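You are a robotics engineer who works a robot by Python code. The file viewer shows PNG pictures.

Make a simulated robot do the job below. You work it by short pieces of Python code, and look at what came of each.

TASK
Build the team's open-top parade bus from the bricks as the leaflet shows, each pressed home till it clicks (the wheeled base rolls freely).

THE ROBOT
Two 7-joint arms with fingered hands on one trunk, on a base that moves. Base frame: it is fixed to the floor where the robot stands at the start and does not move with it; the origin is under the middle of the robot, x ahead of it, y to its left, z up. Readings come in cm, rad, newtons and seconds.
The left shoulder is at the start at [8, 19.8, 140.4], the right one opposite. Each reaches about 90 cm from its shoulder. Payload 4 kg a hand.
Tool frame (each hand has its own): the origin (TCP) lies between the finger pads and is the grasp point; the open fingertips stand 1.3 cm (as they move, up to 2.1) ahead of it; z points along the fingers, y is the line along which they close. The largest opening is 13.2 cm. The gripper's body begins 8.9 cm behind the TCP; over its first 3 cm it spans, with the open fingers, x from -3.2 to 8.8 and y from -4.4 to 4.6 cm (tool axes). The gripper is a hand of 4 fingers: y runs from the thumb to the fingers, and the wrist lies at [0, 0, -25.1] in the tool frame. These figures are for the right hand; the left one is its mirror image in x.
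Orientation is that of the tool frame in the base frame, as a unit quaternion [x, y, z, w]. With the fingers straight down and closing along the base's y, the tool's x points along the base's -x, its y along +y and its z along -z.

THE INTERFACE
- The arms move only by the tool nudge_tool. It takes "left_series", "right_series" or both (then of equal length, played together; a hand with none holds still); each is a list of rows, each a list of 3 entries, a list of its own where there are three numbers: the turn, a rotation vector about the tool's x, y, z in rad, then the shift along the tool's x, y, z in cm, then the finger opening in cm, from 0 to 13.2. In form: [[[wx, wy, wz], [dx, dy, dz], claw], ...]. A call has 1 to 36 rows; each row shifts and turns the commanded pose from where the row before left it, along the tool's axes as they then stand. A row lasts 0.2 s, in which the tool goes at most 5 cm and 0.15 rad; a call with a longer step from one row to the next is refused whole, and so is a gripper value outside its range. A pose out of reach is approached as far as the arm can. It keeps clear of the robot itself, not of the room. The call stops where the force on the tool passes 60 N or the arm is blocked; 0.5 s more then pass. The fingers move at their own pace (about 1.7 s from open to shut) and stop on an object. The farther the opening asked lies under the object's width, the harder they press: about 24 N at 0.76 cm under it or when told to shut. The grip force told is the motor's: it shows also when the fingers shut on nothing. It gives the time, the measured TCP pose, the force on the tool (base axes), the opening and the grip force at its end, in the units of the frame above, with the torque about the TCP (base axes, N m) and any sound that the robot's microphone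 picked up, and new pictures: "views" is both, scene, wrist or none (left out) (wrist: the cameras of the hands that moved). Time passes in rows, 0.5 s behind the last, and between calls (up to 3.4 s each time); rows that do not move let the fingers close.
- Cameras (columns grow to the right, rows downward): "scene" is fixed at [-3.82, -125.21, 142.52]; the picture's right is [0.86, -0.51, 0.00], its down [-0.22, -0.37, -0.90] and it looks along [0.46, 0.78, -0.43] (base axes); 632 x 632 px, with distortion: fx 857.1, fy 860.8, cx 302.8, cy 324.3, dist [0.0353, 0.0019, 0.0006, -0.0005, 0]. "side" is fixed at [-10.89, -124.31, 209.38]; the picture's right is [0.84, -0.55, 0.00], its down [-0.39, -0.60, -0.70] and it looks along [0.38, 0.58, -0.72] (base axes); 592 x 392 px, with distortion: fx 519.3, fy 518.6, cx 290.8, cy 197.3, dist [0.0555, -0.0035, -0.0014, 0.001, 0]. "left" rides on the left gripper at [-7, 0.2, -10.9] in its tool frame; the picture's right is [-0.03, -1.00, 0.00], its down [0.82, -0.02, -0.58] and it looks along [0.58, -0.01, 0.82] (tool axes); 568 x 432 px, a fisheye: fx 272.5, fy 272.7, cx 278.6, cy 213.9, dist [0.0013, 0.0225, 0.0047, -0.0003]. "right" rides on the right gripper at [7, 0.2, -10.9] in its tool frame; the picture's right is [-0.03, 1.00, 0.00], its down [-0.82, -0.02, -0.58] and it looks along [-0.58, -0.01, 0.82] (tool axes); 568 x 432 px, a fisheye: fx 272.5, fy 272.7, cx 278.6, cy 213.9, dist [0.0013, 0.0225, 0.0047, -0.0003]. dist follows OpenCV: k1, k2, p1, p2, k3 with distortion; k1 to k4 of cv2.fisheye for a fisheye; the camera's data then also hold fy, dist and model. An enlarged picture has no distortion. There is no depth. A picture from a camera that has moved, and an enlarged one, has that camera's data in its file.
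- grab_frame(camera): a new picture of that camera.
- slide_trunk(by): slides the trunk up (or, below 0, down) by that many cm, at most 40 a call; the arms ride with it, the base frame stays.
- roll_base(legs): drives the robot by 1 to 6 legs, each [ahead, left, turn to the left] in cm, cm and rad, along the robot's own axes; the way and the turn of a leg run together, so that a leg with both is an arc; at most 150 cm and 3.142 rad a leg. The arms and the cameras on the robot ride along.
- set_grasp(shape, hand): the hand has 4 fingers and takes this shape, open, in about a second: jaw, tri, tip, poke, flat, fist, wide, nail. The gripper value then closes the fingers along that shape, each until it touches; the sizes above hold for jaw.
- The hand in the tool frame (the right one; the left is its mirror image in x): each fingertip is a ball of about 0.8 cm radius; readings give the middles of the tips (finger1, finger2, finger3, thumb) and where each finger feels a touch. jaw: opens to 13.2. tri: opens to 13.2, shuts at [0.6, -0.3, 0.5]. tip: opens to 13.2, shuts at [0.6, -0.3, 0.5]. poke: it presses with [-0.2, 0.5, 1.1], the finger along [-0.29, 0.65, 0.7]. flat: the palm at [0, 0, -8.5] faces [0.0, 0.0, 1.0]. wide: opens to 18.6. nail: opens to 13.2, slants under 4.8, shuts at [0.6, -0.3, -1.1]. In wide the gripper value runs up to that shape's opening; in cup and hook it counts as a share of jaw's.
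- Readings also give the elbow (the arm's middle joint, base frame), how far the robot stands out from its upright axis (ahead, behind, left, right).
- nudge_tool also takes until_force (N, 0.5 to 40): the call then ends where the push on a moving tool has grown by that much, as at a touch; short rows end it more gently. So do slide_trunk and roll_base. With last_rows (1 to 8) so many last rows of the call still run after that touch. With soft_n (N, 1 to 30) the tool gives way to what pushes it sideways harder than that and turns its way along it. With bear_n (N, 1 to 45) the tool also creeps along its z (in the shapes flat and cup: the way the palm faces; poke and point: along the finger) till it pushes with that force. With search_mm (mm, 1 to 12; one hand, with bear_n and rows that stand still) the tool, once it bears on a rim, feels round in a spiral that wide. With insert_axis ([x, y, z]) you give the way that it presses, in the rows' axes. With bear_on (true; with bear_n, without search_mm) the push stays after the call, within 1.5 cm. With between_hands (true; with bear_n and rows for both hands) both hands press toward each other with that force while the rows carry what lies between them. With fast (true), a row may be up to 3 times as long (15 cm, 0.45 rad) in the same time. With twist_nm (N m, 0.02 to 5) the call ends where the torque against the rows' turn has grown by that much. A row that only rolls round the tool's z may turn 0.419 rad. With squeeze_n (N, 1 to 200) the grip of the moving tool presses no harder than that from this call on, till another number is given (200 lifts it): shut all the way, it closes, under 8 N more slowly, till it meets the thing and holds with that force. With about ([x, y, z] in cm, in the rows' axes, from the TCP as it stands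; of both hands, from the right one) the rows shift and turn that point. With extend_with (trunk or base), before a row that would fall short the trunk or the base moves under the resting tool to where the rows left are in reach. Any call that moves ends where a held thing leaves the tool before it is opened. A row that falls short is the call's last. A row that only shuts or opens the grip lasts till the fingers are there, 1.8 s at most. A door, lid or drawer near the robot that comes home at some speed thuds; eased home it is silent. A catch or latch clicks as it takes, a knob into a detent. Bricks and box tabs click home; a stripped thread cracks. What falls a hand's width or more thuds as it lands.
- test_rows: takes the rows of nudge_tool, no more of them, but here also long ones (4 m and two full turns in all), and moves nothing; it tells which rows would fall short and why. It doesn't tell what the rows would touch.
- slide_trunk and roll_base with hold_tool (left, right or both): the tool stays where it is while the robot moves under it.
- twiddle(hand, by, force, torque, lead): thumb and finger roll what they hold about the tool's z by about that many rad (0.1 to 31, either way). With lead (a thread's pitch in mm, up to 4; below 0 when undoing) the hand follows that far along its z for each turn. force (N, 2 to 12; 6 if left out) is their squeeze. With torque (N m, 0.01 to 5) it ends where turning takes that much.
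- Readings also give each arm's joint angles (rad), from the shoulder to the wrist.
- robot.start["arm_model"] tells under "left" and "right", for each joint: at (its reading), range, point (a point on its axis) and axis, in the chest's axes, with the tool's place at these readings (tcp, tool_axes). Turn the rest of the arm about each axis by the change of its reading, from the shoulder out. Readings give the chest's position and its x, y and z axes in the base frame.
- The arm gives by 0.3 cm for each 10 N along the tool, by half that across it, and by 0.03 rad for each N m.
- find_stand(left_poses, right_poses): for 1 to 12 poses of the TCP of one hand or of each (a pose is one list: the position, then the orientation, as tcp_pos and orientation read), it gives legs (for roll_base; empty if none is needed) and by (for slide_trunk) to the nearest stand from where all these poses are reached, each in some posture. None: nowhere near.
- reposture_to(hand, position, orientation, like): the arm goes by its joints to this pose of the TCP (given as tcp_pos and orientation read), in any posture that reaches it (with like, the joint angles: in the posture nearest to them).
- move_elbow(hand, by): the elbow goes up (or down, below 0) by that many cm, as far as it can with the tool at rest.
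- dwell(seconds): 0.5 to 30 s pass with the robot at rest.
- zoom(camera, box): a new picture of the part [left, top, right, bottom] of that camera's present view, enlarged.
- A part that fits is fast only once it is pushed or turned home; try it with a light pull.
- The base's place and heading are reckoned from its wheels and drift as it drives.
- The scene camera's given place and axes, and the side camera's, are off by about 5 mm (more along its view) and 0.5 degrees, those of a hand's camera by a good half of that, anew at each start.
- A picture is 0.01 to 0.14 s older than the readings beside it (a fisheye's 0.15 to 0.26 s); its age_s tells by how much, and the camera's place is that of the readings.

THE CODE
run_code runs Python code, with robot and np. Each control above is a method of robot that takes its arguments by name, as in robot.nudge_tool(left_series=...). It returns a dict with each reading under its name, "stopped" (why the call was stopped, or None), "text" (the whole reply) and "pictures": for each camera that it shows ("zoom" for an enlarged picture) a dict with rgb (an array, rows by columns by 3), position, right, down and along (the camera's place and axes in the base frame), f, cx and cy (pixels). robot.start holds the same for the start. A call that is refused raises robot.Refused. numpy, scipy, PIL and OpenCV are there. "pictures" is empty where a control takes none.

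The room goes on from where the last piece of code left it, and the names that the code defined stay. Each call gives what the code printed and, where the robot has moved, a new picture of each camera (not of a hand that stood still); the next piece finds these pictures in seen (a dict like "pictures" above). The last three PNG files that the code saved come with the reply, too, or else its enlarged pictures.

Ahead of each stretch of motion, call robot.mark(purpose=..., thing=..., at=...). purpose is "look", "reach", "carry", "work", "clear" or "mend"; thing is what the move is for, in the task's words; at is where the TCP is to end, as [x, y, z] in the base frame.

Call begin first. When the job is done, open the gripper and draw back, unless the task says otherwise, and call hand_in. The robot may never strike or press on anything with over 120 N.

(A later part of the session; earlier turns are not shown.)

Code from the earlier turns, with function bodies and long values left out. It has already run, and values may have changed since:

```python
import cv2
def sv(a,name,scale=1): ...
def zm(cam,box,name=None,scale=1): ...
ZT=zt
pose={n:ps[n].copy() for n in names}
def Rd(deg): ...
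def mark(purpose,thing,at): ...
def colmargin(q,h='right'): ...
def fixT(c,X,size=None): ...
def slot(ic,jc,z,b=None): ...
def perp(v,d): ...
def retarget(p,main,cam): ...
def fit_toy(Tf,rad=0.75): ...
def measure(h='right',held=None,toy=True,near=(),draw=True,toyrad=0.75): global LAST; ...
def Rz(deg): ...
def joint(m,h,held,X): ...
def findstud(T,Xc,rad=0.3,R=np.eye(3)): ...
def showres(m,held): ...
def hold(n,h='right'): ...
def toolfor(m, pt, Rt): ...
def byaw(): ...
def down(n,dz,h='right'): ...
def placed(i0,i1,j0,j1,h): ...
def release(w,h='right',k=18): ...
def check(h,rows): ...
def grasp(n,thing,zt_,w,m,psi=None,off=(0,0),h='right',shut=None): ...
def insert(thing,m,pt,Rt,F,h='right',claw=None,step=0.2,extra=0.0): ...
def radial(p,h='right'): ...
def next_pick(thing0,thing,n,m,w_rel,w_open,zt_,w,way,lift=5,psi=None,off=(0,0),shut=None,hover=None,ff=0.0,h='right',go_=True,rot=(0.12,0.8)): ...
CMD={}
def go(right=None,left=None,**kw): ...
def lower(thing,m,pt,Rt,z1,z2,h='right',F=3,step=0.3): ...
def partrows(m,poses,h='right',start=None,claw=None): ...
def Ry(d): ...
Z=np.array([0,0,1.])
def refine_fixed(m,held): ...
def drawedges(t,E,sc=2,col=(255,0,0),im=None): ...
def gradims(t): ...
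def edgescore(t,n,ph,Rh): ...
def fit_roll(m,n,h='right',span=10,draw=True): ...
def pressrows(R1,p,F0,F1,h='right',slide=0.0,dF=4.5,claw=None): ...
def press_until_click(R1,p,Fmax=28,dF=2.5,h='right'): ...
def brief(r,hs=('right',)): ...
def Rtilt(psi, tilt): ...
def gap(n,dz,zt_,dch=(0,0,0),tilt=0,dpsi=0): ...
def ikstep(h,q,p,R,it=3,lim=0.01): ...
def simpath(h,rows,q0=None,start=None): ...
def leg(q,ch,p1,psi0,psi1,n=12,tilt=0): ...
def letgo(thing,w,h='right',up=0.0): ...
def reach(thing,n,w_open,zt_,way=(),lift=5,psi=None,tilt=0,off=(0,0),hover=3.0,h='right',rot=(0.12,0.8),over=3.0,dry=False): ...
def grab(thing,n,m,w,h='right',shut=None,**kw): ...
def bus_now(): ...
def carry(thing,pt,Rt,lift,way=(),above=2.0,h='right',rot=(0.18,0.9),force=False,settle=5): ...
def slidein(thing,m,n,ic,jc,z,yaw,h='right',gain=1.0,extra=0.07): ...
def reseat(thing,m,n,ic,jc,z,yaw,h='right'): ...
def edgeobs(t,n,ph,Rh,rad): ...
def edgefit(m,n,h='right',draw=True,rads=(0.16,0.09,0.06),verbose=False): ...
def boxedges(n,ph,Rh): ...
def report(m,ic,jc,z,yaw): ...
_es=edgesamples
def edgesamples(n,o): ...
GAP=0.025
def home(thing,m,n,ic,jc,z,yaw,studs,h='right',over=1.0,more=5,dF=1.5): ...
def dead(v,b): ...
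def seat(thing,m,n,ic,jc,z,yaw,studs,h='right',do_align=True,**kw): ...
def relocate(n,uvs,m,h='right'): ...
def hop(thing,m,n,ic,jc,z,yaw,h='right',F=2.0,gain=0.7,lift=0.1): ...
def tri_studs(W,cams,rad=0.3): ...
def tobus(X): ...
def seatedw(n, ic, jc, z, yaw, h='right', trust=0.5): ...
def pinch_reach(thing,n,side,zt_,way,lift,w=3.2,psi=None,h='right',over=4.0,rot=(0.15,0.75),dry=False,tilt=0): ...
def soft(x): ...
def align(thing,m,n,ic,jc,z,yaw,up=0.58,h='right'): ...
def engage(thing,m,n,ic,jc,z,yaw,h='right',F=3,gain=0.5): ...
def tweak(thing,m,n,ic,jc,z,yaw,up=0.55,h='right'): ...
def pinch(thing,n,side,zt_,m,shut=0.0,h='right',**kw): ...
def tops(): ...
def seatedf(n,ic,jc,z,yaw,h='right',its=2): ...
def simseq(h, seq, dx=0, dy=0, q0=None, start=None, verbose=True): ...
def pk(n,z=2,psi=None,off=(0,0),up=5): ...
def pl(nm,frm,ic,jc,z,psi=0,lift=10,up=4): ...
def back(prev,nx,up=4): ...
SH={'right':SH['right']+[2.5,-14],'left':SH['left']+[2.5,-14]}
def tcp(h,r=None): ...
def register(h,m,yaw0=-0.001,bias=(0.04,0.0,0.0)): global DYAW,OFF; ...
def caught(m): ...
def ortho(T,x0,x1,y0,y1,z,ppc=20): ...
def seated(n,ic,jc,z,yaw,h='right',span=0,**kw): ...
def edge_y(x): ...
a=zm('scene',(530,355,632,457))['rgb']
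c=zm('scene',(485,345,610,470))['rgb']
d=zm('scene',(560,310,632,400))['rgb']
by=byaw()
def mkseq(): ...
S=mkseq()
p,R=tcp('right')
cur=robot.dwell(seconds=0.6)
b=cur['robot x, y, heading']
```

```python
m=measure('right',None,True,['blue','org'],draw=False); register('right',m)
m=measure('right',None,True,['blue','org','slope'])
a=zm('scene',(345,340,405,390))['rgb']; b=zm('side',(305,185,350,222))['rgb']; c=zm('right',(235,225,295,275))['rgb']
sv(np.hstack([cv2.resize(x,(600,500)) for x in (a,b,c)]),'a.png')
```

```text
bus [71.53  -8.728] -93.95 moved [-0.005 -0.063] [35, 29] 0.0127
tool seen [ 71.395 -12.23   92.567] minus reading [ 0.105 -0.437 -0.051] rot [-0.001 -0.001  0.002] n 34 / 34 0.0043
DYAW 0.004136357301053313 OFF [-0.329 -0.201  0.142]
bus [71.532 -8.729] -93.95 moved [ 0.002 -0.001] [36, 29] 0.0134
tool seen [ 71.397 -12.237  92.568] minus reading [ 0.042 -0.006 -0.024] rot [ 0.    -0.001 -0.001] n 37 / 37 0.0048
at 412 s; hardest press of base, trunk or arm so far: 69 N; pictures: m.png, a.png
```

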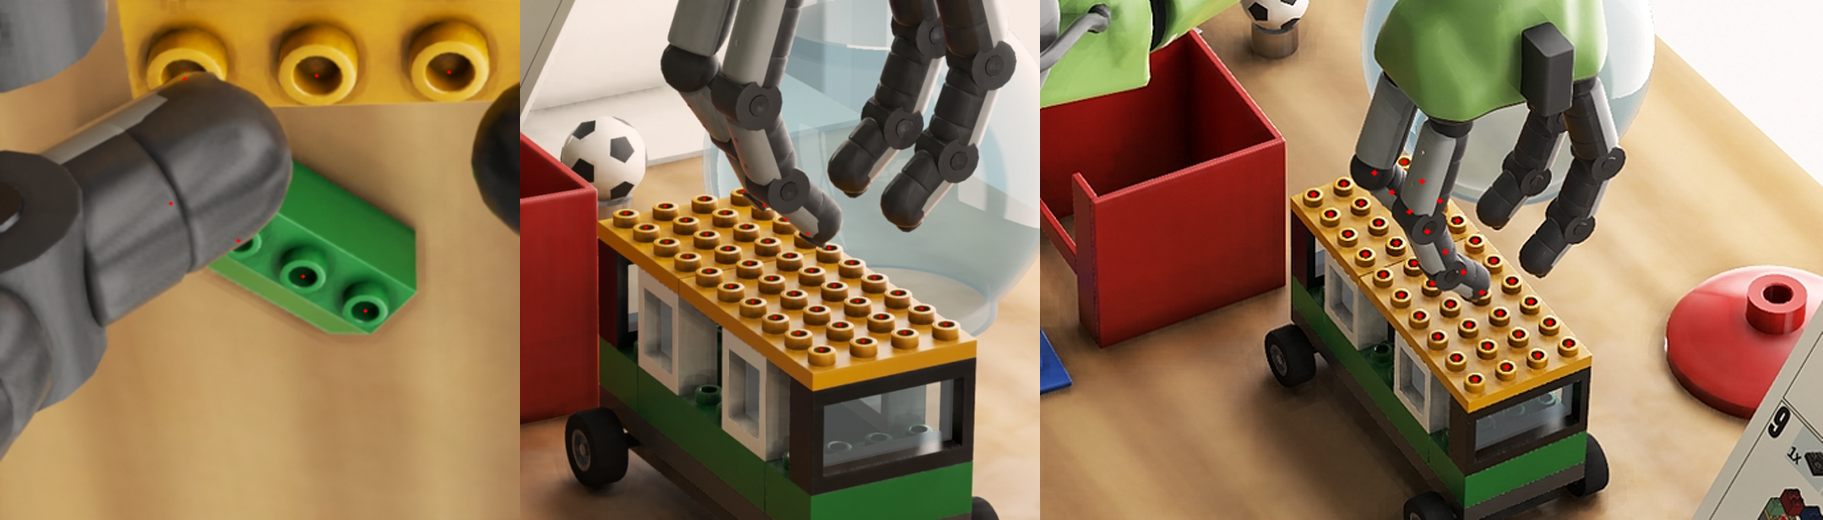

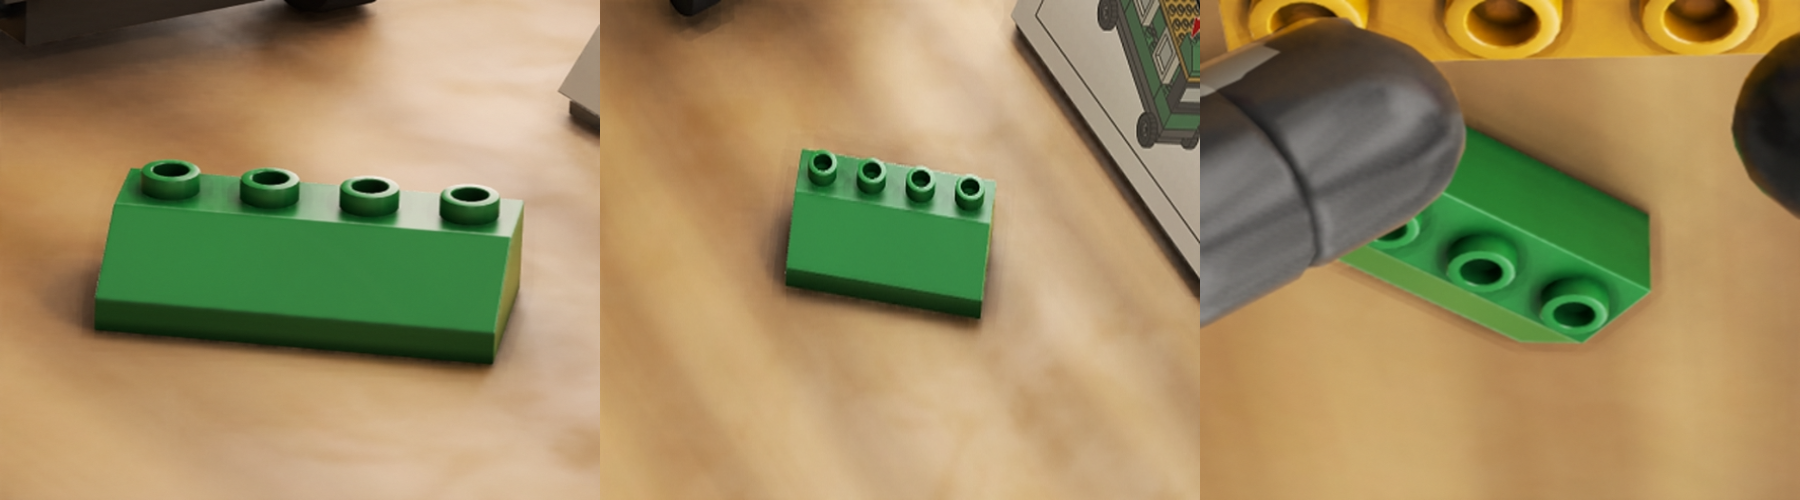

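```python
LIP=0.64
def slope_poly():
    lx=3.2-GAP; ly=1.6-GAP
    prof=[(-ly,0),(ly,0),(ly,1.92),(0,1.92),(-ly,LIP)]; k=len(prof)
    V=np.array([[sx*lx,y,z] for sx in(-1,1) for y,z in prof])
    nrm=[]
    for a in range(k):
        d=np.subtract(prof[(a+1)%k],prof[a]); nrm.append(np.array([0,d[1],-d[0]])/np.linalg.norm(d))
    E=[]
    for a in range(k):
        E.append((a,a+k,nrm[a],nrm[a-1]))
        for s,sx in enumerate((-1,1)): E.append((a+s*k,(a+1)%k+s*k,nrm[a],np.array([sx,0,0.])))
    return V,E
_box0=boxedges; _es0=_es
def boxedges(n,ph,Rh):
    if n!='slope': return _box0(n,ph,Rh)
    V,E=slope_poly(); V=V@Rh.T+ph; return [(V[a],V[b]) for a,b,_,_ in E]
def _es(n,o):
    if n!='slope': return _es0(n,o)
    V,E=slope_poly(); L=[];D=[];I=[]
    for k,(a,b,n1,n2) in enumerate(E):
        if max((o-V[a])@n1,(o-V[a])@n2)<=0: continue
        ln=np.linalg.norm(V[b]-V[a]); d=(V[b]-V[a])/ln
        for s in np.arange(0.15,ln-0.1,0.15): L.append(V[a]+s*d); D.append(d); I.append(k)
    return np.array(L),np.array(D),np.array(I)
ph=np.r_[pose['slope'][:2],ZT]; Rh=Rz(np.degrees(pose['slope'][2]))
ims=[]
for c in('scene','side'):
    t=fixT(c,ph+[0,0,1],60); ims.append(cv2.resize(drawedges(t,boxedges('slope',ph,Rh)),(900,900)))
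sv(np.hstack(ims),'a.png')
```

```text
at 412 s; hardest press of base, trunk or arm so far: 69 N; pictures: a.png
```

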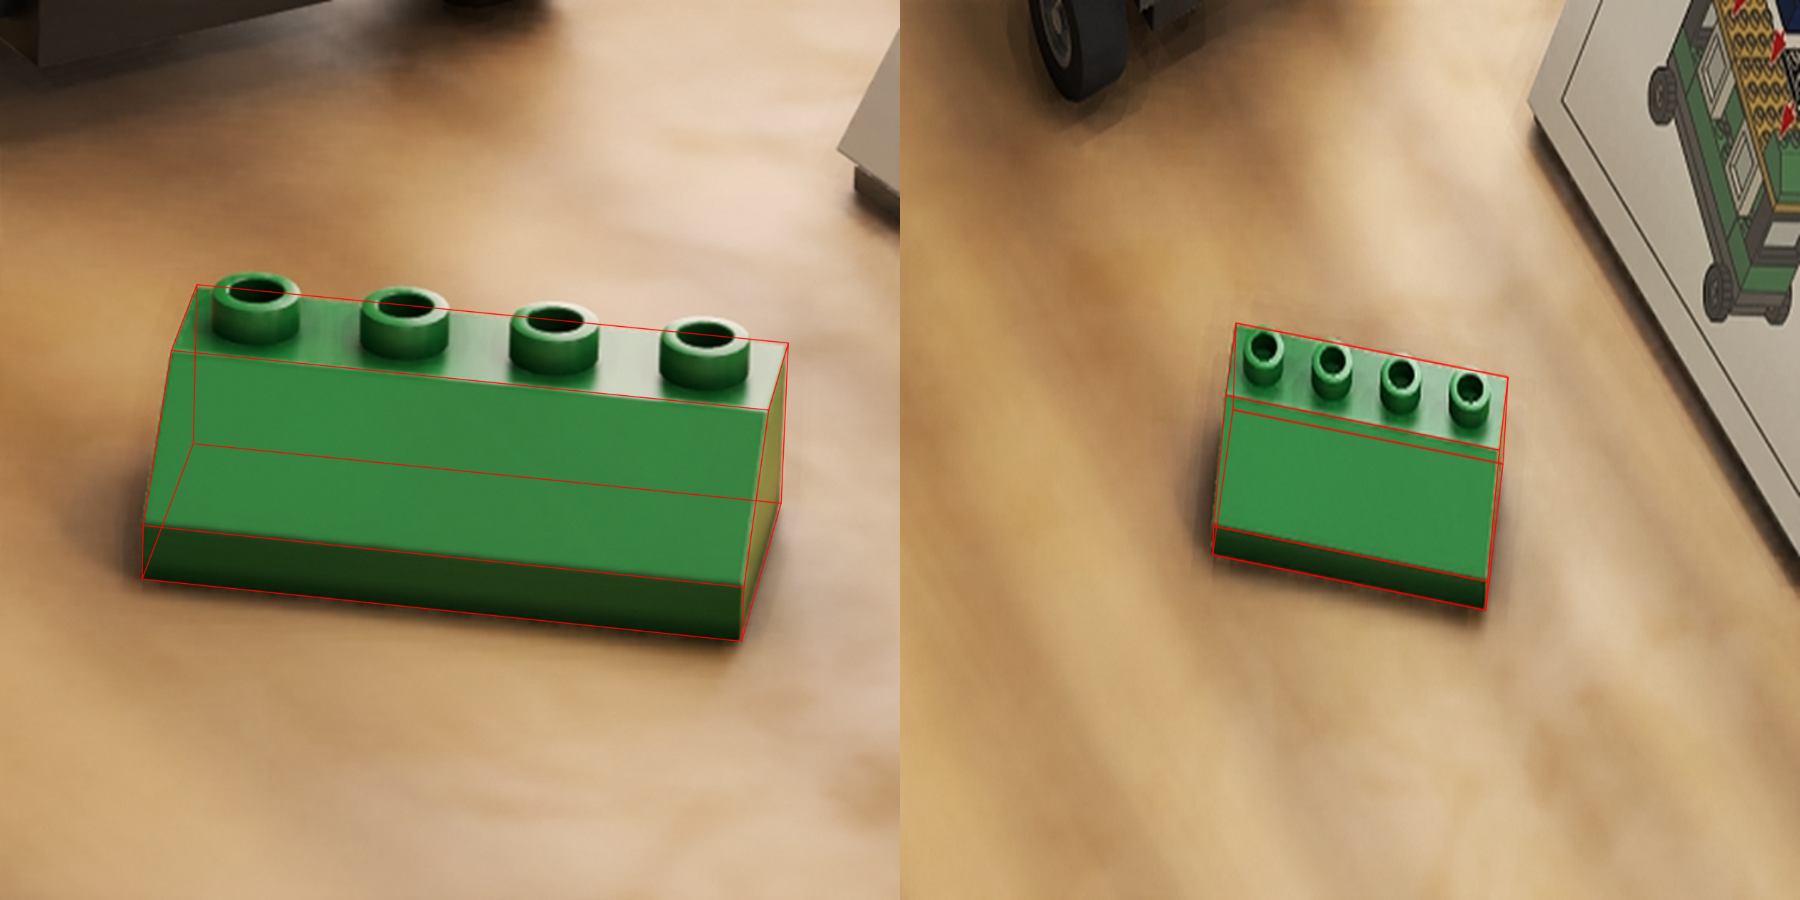

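```python
n='slope'; T_='green slope'; psi=np.degrees(pose[n][2])-90
ok=pinch_reach(T_,n,+1,1.55,[np.array([68.0,-24.0,92.4])],0,w=7.8,psi=psi,over=3.0,rot=(0.05,0.65))
if ok:
    m=measure('right',None,True,['slope'])
    print(m['R'].T@(np.r_[pose[n][:2],ZT+1.55]-m['p']), cur['right_fingertips'])
```

```text
13 rows; column gap 5.8 joint margin 0.26 3 every row is in reach
t 414.6 right W [ 65.9  -27.47  79.98] rpy [  -0.3    0.2 -133.6] F [0.28, -0.14, -0.03] T [0.0, -0.01, -0.02] w 7.76 g 0.1
gap 7.9
bus [71.529 -8.746] -93.96 moved [-0.003 -0.016] [31, 3] 0.0037
tool seen [ 65.905 -27.678  79.972] minus reading [ 0.007 -0.204 -0.011] rot [-0.001 -0.001 -0.001] n 4 / 4 0.0014
[1.716 0.042 0.168] [[1.75, 4.72, 0.55], [-1.83, 4.71, 0.48], [-1.79, -4.57, 0.58], [1.89, -4.71, 0.51]]
at 415 s; hardest press of base, trunk or arm so far: 69 N; pictures: scene, right, side, m.png
```

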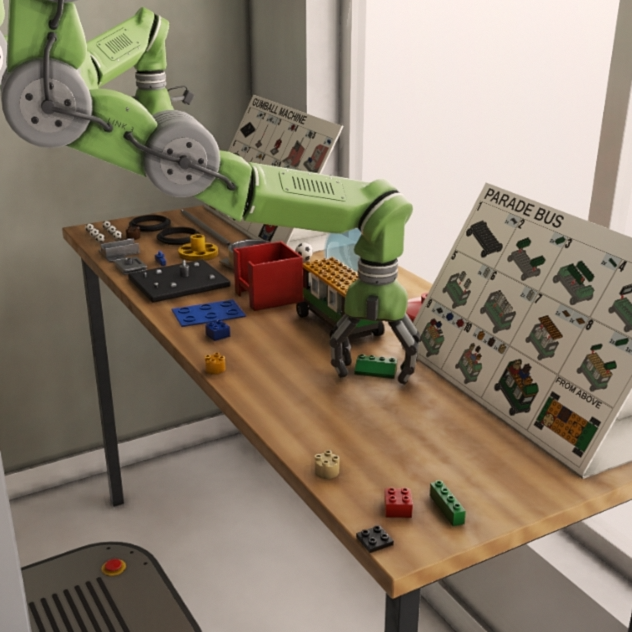

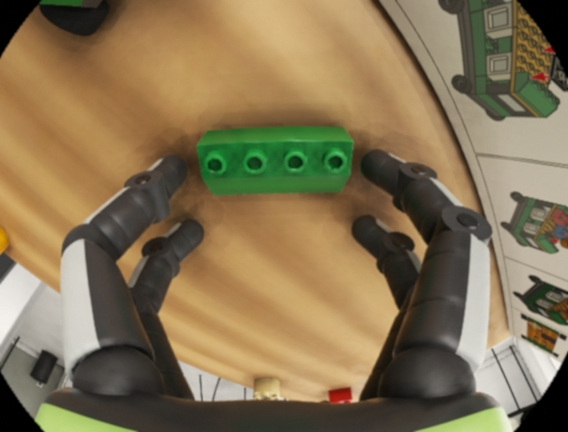

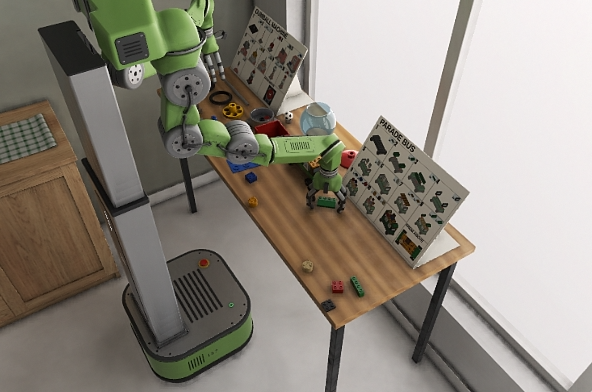

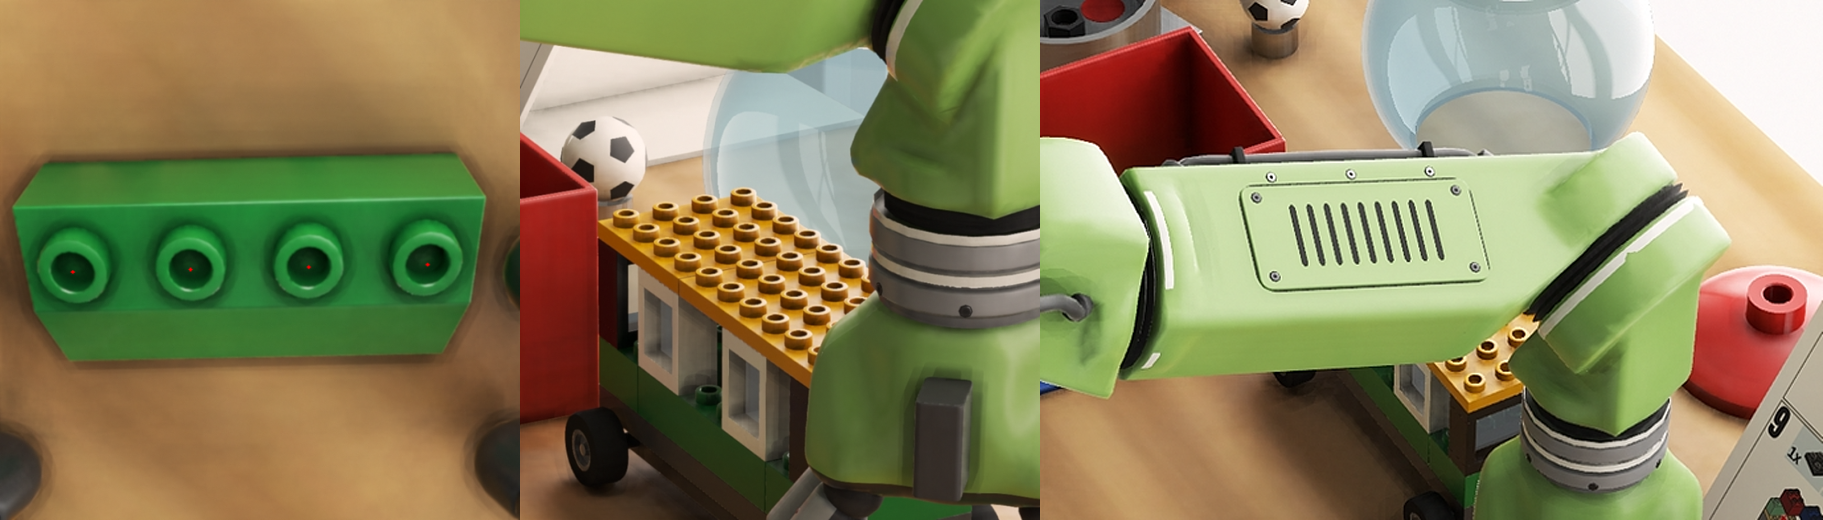

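```python
pinch(T_,n,+1,1.55,m)
m=measure('right','slope',True,[],draw=False) if False else None
a=zm('right',(170,80,400,290))['rgb']; b=zm('scene',(325,325,425,400))['rgb']
sv(np.hstack([cv2.resize(x,(700,700*x.shape[0]//x.shape[1]))[:560] if False else cv2.resize(x,(700,640)) for x in (a,b)]),'a.png')
```

```text
shift [-0.084  0.042  0.168]
t 417.1 right W [ 65.85 -27.58  79.87] rpy [  -0.3    0.2 -133.6] F [-0.12, -0.02, -0.08] T [0.02, 0.01, -0.02] w 4.62 g 0.0
[[1.82, 3.97, 0.63], [-1.86, 1.59, 0.59], [-1.87, -1.5, 0.59], [1.88, -3.89, 0.53]] None
at 417 s; hardest press of base, trunk or arm so far: 69 N; pictures: scene, right, side, a.png
```

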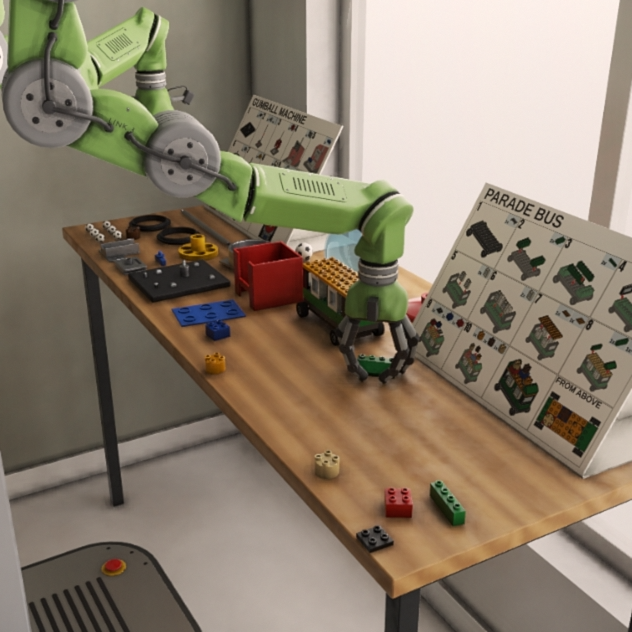

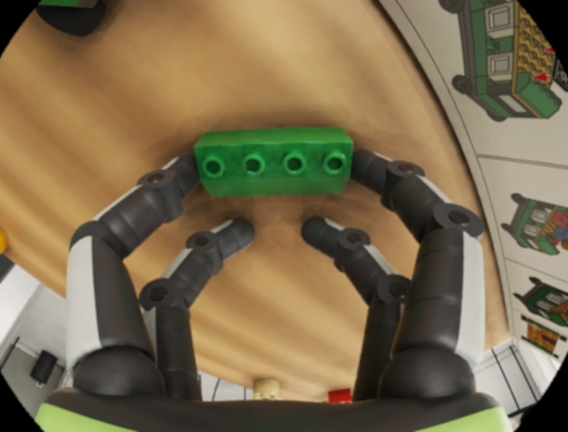

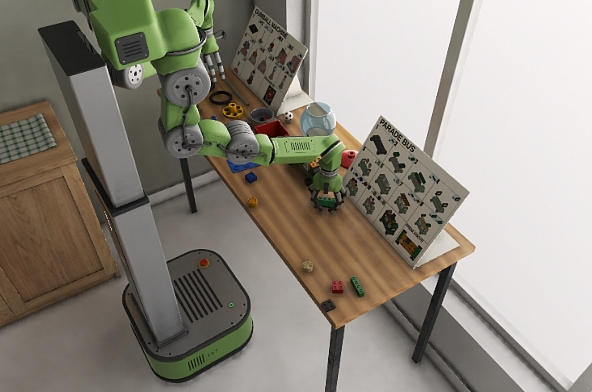

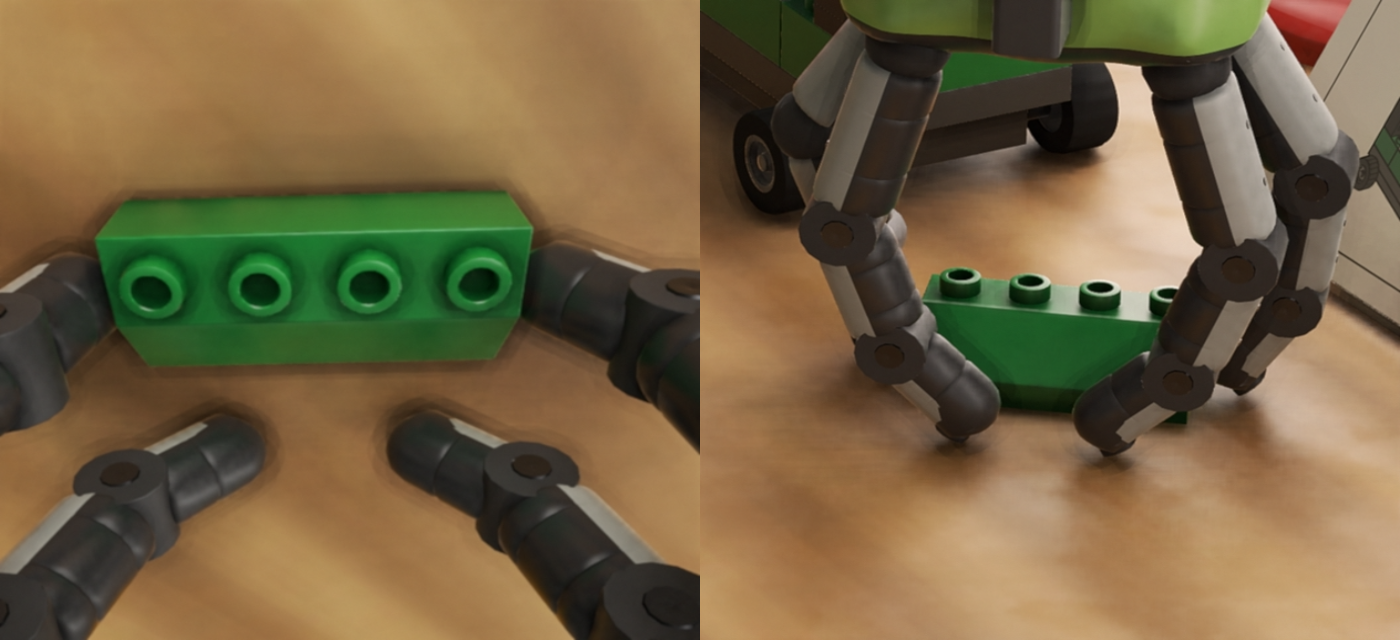

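```python
go(right=hold(7)); print(cur['right_fingertips'],cur.get('right_touch'))
```

```text
t 418.7 right W [ 65.85 -27.57  79.86] rpy [  -0.3    0.2 -133.6] F [0.0, 0.17, 0.13] T [0.0, 0.0, 0.01] w 3.73 g 24.4
[[1.85, 3.69, 0.47], [-1.78, 0.57, 0.4], [-1.81, -0.42, 0.42], [1.91, -3.64, 0.47]] [[1.81, 3.31, 0.5], None, None, [1.89, -3.06, 0.37]]
at 419 s; hardest press of base, trunk or arm so far: 69 N; pictures: scene, right, side
```

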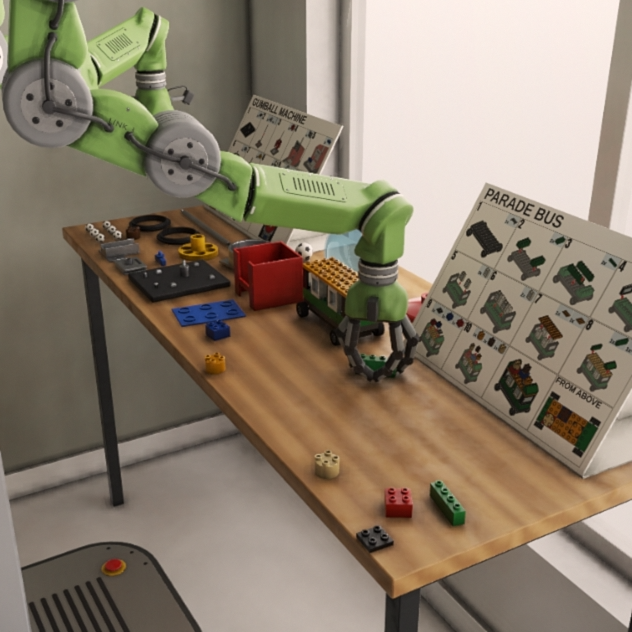

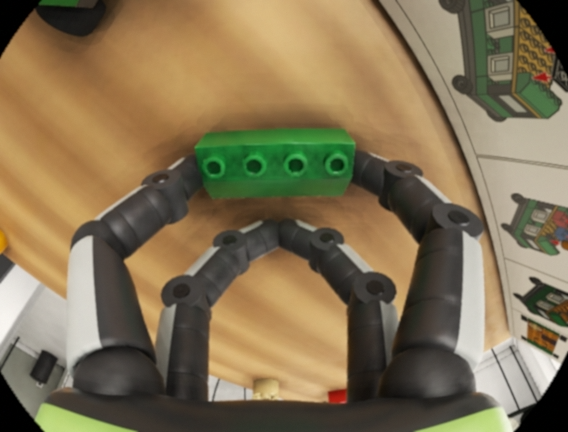

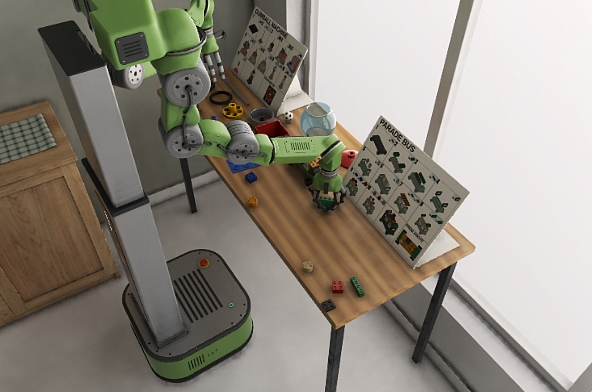

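```python
A=('slope',8.5,1.5,9.6,90)
if carry(T_,slot(8.5,1.5,9.6+1.0),Rz(byaw()+90),13.5,above=2.0,settle=8):
    m=seated(*A)
```

```text
17 rows; column gap 5.4 joint margin 0.24 3 every row is in reach
t 422.2 right W [ 70.95 -16.91  90.17] rpy [ -0.4  -0.1 -93.9] F [-0.02, -0.01, -0.04] T [-0.02, -0.02, -0.02] w 3.73 g 24.3
bus [71.535 -8.722] -93.85 moved [0.007 0.024] [13, 13] 0.013
tool seen [ 70.963 -17.041  90.301] minus reading [ 0.009 -0.129  0.129] rot [-0.002 -0.003 -0.003] n 20 / 20 0.0039
held n [4, 2, 1] res [[0.001, 0.001, 0.0, 0.001], [0.013, 0.005], [0.024]]
held at [ 71.142 -15.337  88.843] rpy [-0.34  0.01 -3.93] in hand [1.718 0.063 1.452]
edge fit turn [-0.94  0.26 -0.08] lag [0.004 0.001 0.019]
latest shift [0.001 0.014 0.005] [3, 2]
ERROR from seat (along, across, up) [0.253 0.042 0.995] roll pitch yaw [-1.28  0.26 -0.17]
at 422 s; hardest press of base, trunk or arm so far: 69 N; pictures: scene, right, side, e.png
```

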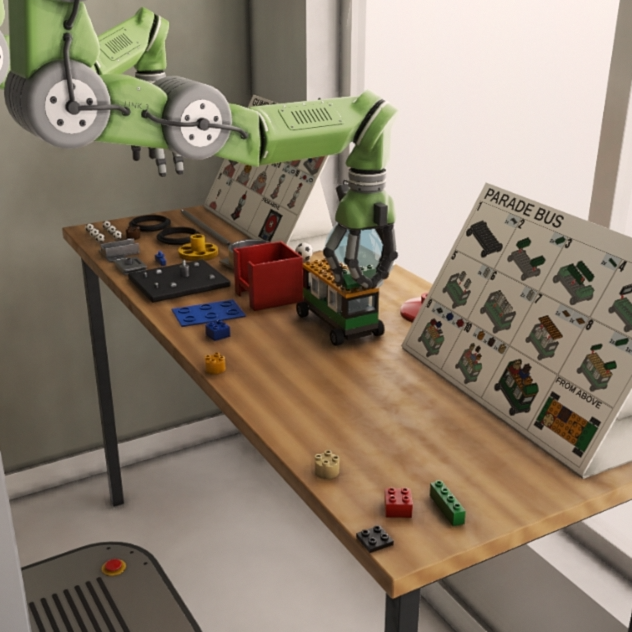

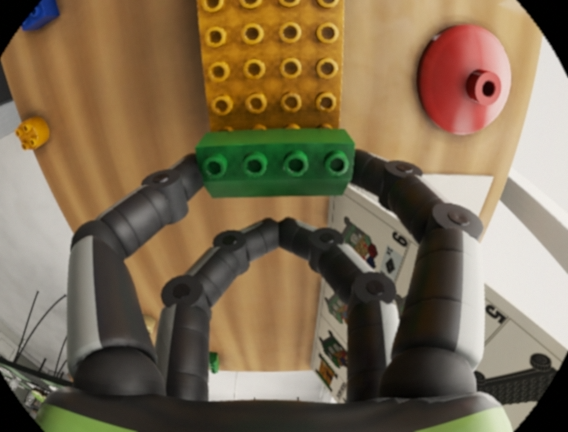

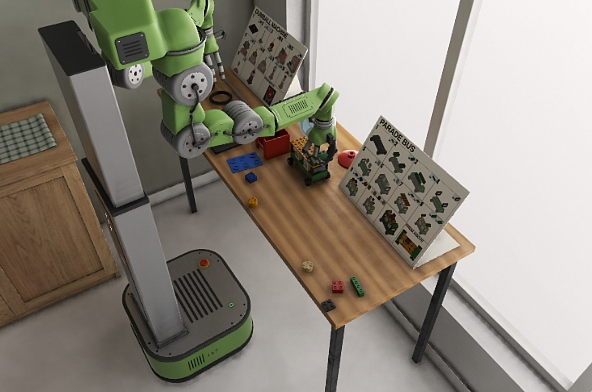

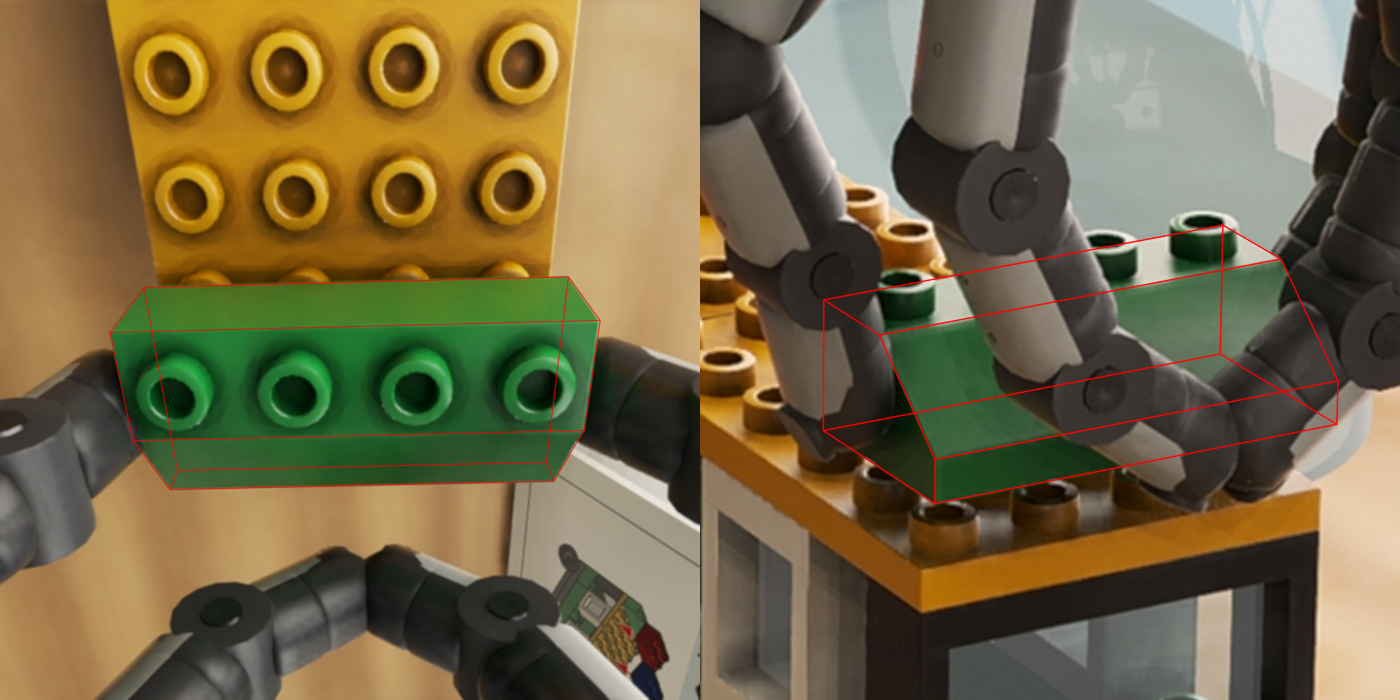

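```python
m=align(T_,m,*A)
for k in range(2):
    if np.abs(m['err'][:2]).max()<=0.05 or m['err'][2]<0.38: break
    m=tweak(T_,m,*A)
```

```text
t 423.7 right W [ 70.85 -16.79  90.06] rpy [ -0.6   1.  -94. ] F [0.04, -0.36, -0.27] T [0.0, -0.02, 0.01] w 3.73 g 24.0
bus [71.526 -8.717] -93.93 moved [-0.009  0.005] [10, 16] 0.0099
tool seen [ 70.939 -16.923  89.966] minus reading [ 0.085 -0.13  -0.097] rot [-0.003 -0.005 -0.001] n 20 / 20 0.0029
held n [4, 3, 1] res [[0.001, 0.001, 0.003, 0.002], [0.041, 0.033, 0.025], [0.007]]
held at [ 71.109 -15.232  88.542] rpy [-0.24  0.17 -3.94] in hand [1.677 0.059 1.448]
edge fit turn [-0.02  0.14 -0.04] lag [ 0.034 -0.002 -0.001]
latest shift [ 0.027 -0.005 -0.   ] [3, 1]
ERROR from seat (along, across, up) [0.13  0.051 0.683] roll pitch yaw [-0.26  0.31 -0.05]
asked [-0.018  0.179 -0.29 ] [1.034 0.    0.   ] got [-0.001  0.128 -0.312]
t 425.0 right W [ 70.85 -16.79  90.07] rpy [ -0.6   1.  -94. ] F [-0.13, 0.09, 0.09] T [-0.04, 0.0, 0.03] w 3.73 g 24.1
bus [71.527 -8.717] -93.93 moved [ 0.001 -0.   ] [10, 16] 0.0104
tool seen [ 70.946 -16.922  89.96 ] minus reading [ 0.093 -0.13  -0.113] rot [-0.003 -0.005 -0.001] n 20 / 20 0.0036
held n [4, 3, 1] res [[0.001, 0.001, 0.002, 0.003], [0.028, 0.024, 0.016], [0.01]]
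held at [ 71.119 -15.229  88.544] rpy [-0.26  0.12 -3.91] in hand [1.68  0.061 1.441]
edge fit turn [ 0.02  0.2  -0.07] lag [ 0.022 -0.001  0.004]
latest shift [0.017 0.001 0.005] [3, 1]
ERROR from seat (along, across, up) [0.123 0.047 0.685] roll pitch yaw [-0.24  0.32 -0.05]
asked [-0.029  0.094 -0.046] got [-0.002  0.008  0.003]
t 426.3 right W [ 70.88 -16.74  89.96] rpy [ -0.6   1.  -94. ] F [0.02, -0.14, 0.15] T [0.0, -0.01, 0.02] w 3.73 g 23.7
bus [71.528 -8.717] -93.91 moved [ 0.002 -0.   ] [10, 15] 0.0106
tool seen [ 70.914 -16.797  89.976] minus reading [ 0.03  -0.054  0.013] rot [-0.004 -0.005 -0.001] n 20 / 20 0.0029
held n [4, 3, 1] res [[0.001, 0.001, 0.001, 0.001], [0.01, 0.006, 0.006], [0.02]]
held at [ 71.087 -15.103  88.558] rpy [-0.24  0.06 -3.88] in hand [1.68  0.062 1.443]
edge fit turn [ 0.    0.19 -0.08] lag [0.003 0.001 0.002]
latest shift [ 0.007  0.014 -0.003] [3, 2]
ERROR from seat (along, across, up) [-0.013 -0.006  0.695] roll pitch yaw [-0.24  0.26 -0.05]
asked [-0.027  0.088 -0.047] got [-0.041  0.139  0.009]
at 426 s; hardest press of base, trunk or arm so far: 69 N; pictures: scene, right, side, e.png
```

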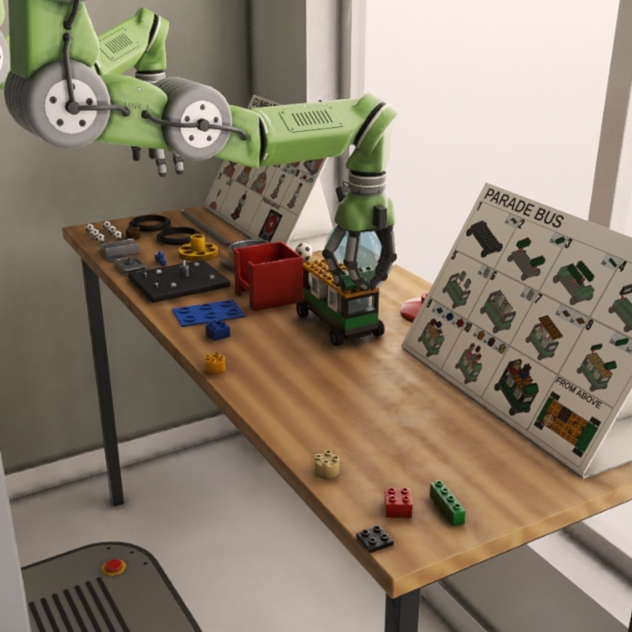

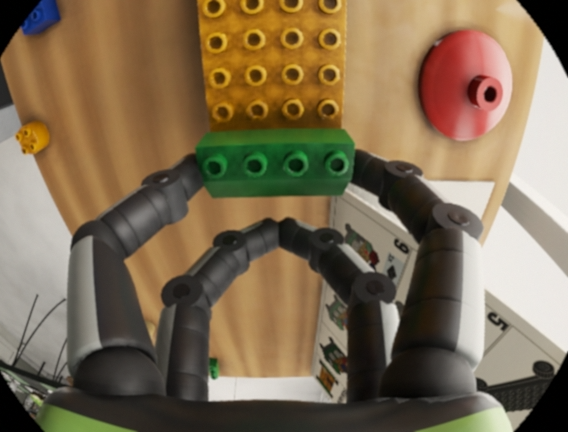

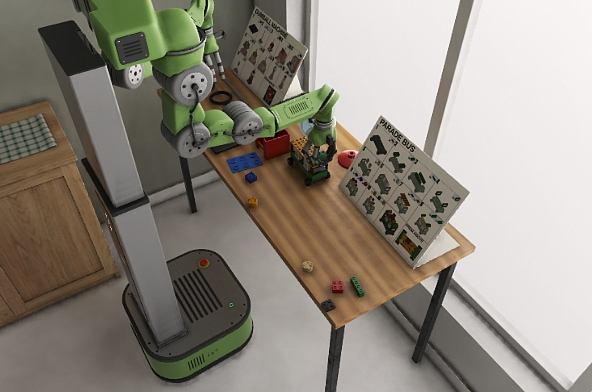

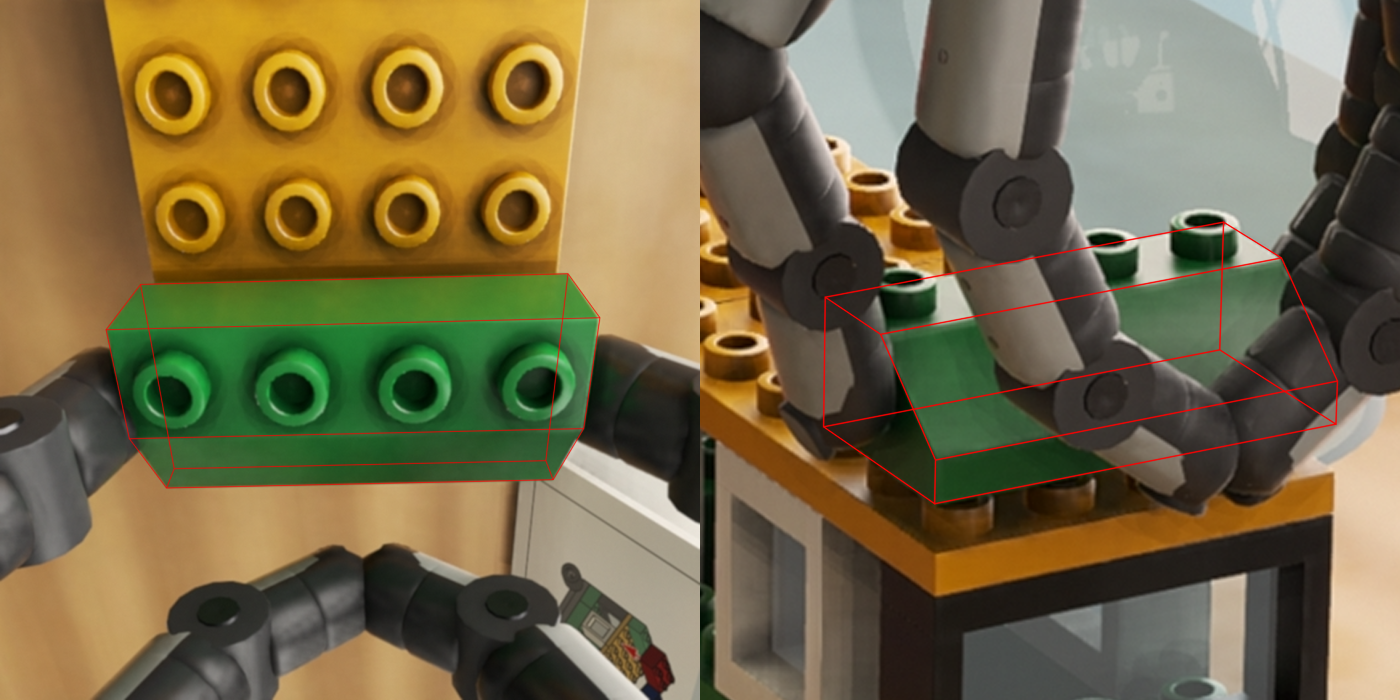

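```python
m=engage(T_,m,*A,F=3.5)
```

```text
t 427.6 right W [ 70.88 -16.75  89.55] rpy [ -0.4   1.2 -94. ] F [0.62, 0.04, 3.44] T [0.04, 0.01, 0.0] w 3.73 g 24.0
bus [71.501 -8.714] -94.1 moved [-0.027  0.004] [11, 17] 0.0113
tool seen [ 70.861 -16.807  89.593] minus reading [-0.023 -0.055  0.04 ] rot [-0.005 -0.005 -0.002] n 20 / 20 0.0033
held n [4, 3, 1] res [[0.001, 0.001, 0.002, 0.002], [0.03, 0.025, 0.017], [0.011]]
held at [ 71.046 -15.105  88.2  ] rpy [-0.15 -0.07 -3.99] in hand [1.688 0.068 1.421]
edge fit turn [-0.42  0.14 -0.06] lag [ 0.022 -0.001  0.002]
latest shift [0.02  0.002 0.001] [3, 1]
ERROR from seat (along, across, up) [0.02  0.017 0.345] roll pitch yaw [-0.57  0.07  0.05]
CAUGHT
at 428 s; hardest press of base, trunk or arm so far: 69 N; pictures: scene, right, side, e.png
```

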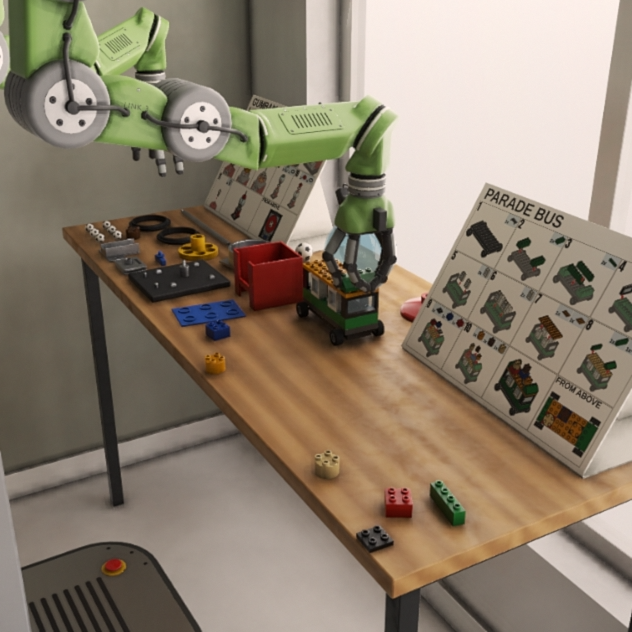

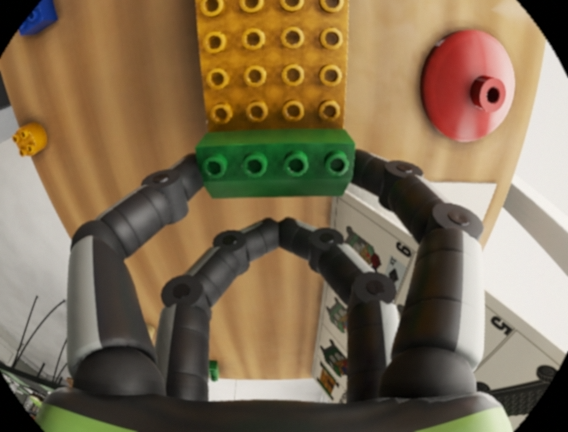

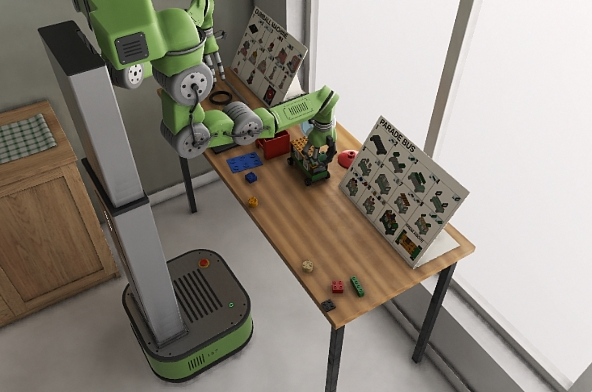

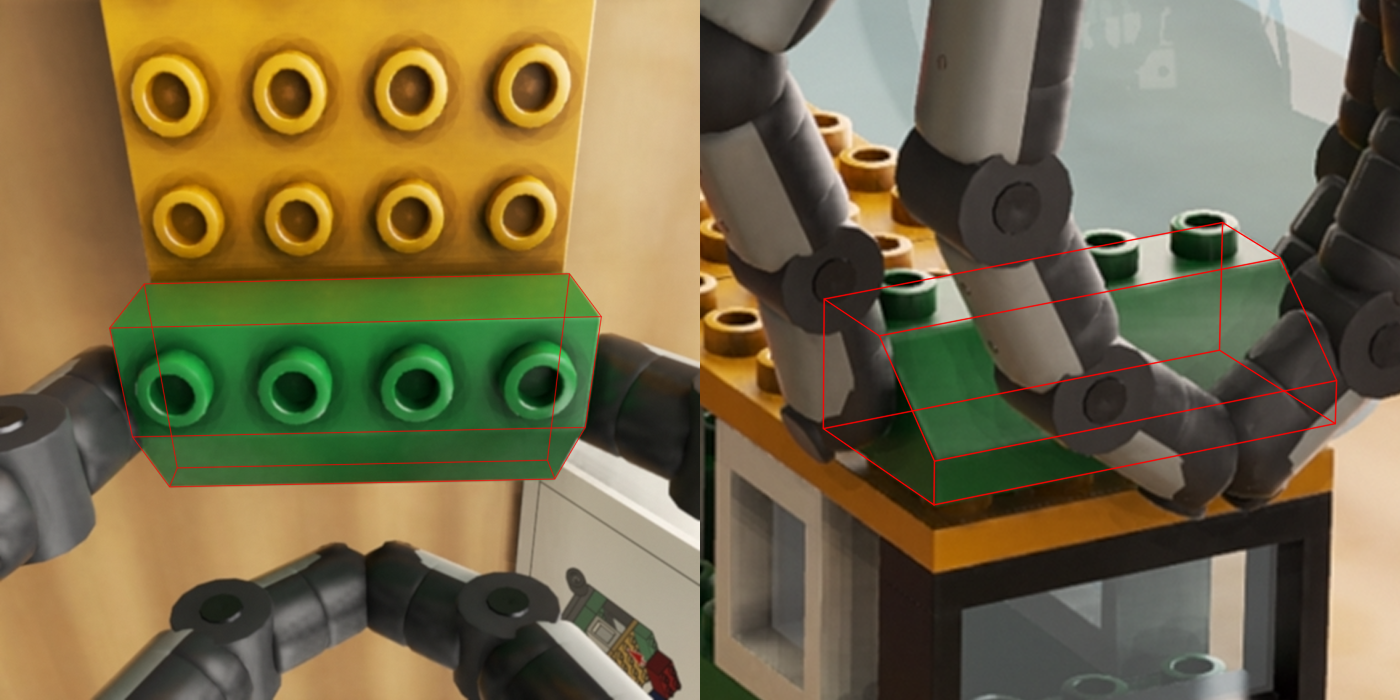

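```python
mark('work',T_,m['p']-0.33*Z)
go(right=pressrows(m['R'],m['p'],3.4,13,dF=3.3)+hold(3)); print(cur['right_fingertips'])
m=seated(*A)
```

```text
t 428.9 right W [ 70.82 -16.72  89.42] rpy [  0.1   1.5 -94.1] F [0.04, 0.24, 10.94] T [0.21, -0.01, -0.02] w 3.73 g 23.9
[[1.79, 3.65, 0.42], [-1.78, 0.57, 0.4], [-1.81, -0.42, 0.42], [1.93, -3.49, 0.38]]
bus [71.507 -8.619] -94.1 moved [0.006 0.094] [12, 17] 0.0103
tool seen [ 70.841 -16.708  89.482] minus reading [0.018 0.014 0.06 ] rot [-0.003 -0.003 -0.001] n 20 / 20 0.0029
held n [4, 3, 2] res [[0.001, 0.002, 0.002, 0.001], [0.027, 0.02, 0.016], [0.011, 0.015]]
held at [ 71.049 -15.002  88.167] rpy [-0.19 -0.26 -4.07] in hand [1.686 0.078 1.354]
edge fit turn [-0.6   0.1  -0.04] lag [ 0.022 -0.001  0.003]
latest shift [ 0.016  0.006 -0.001] [3, 2]
ERROR from seat (along, across, up) [0.016 0.011 0.311] roll pitch yaw [-0.79 -0.16 -0.01]
at 429 s; hardest press of base, trunk or arm so far: 69 N; pictures: scene, side, e.png
```

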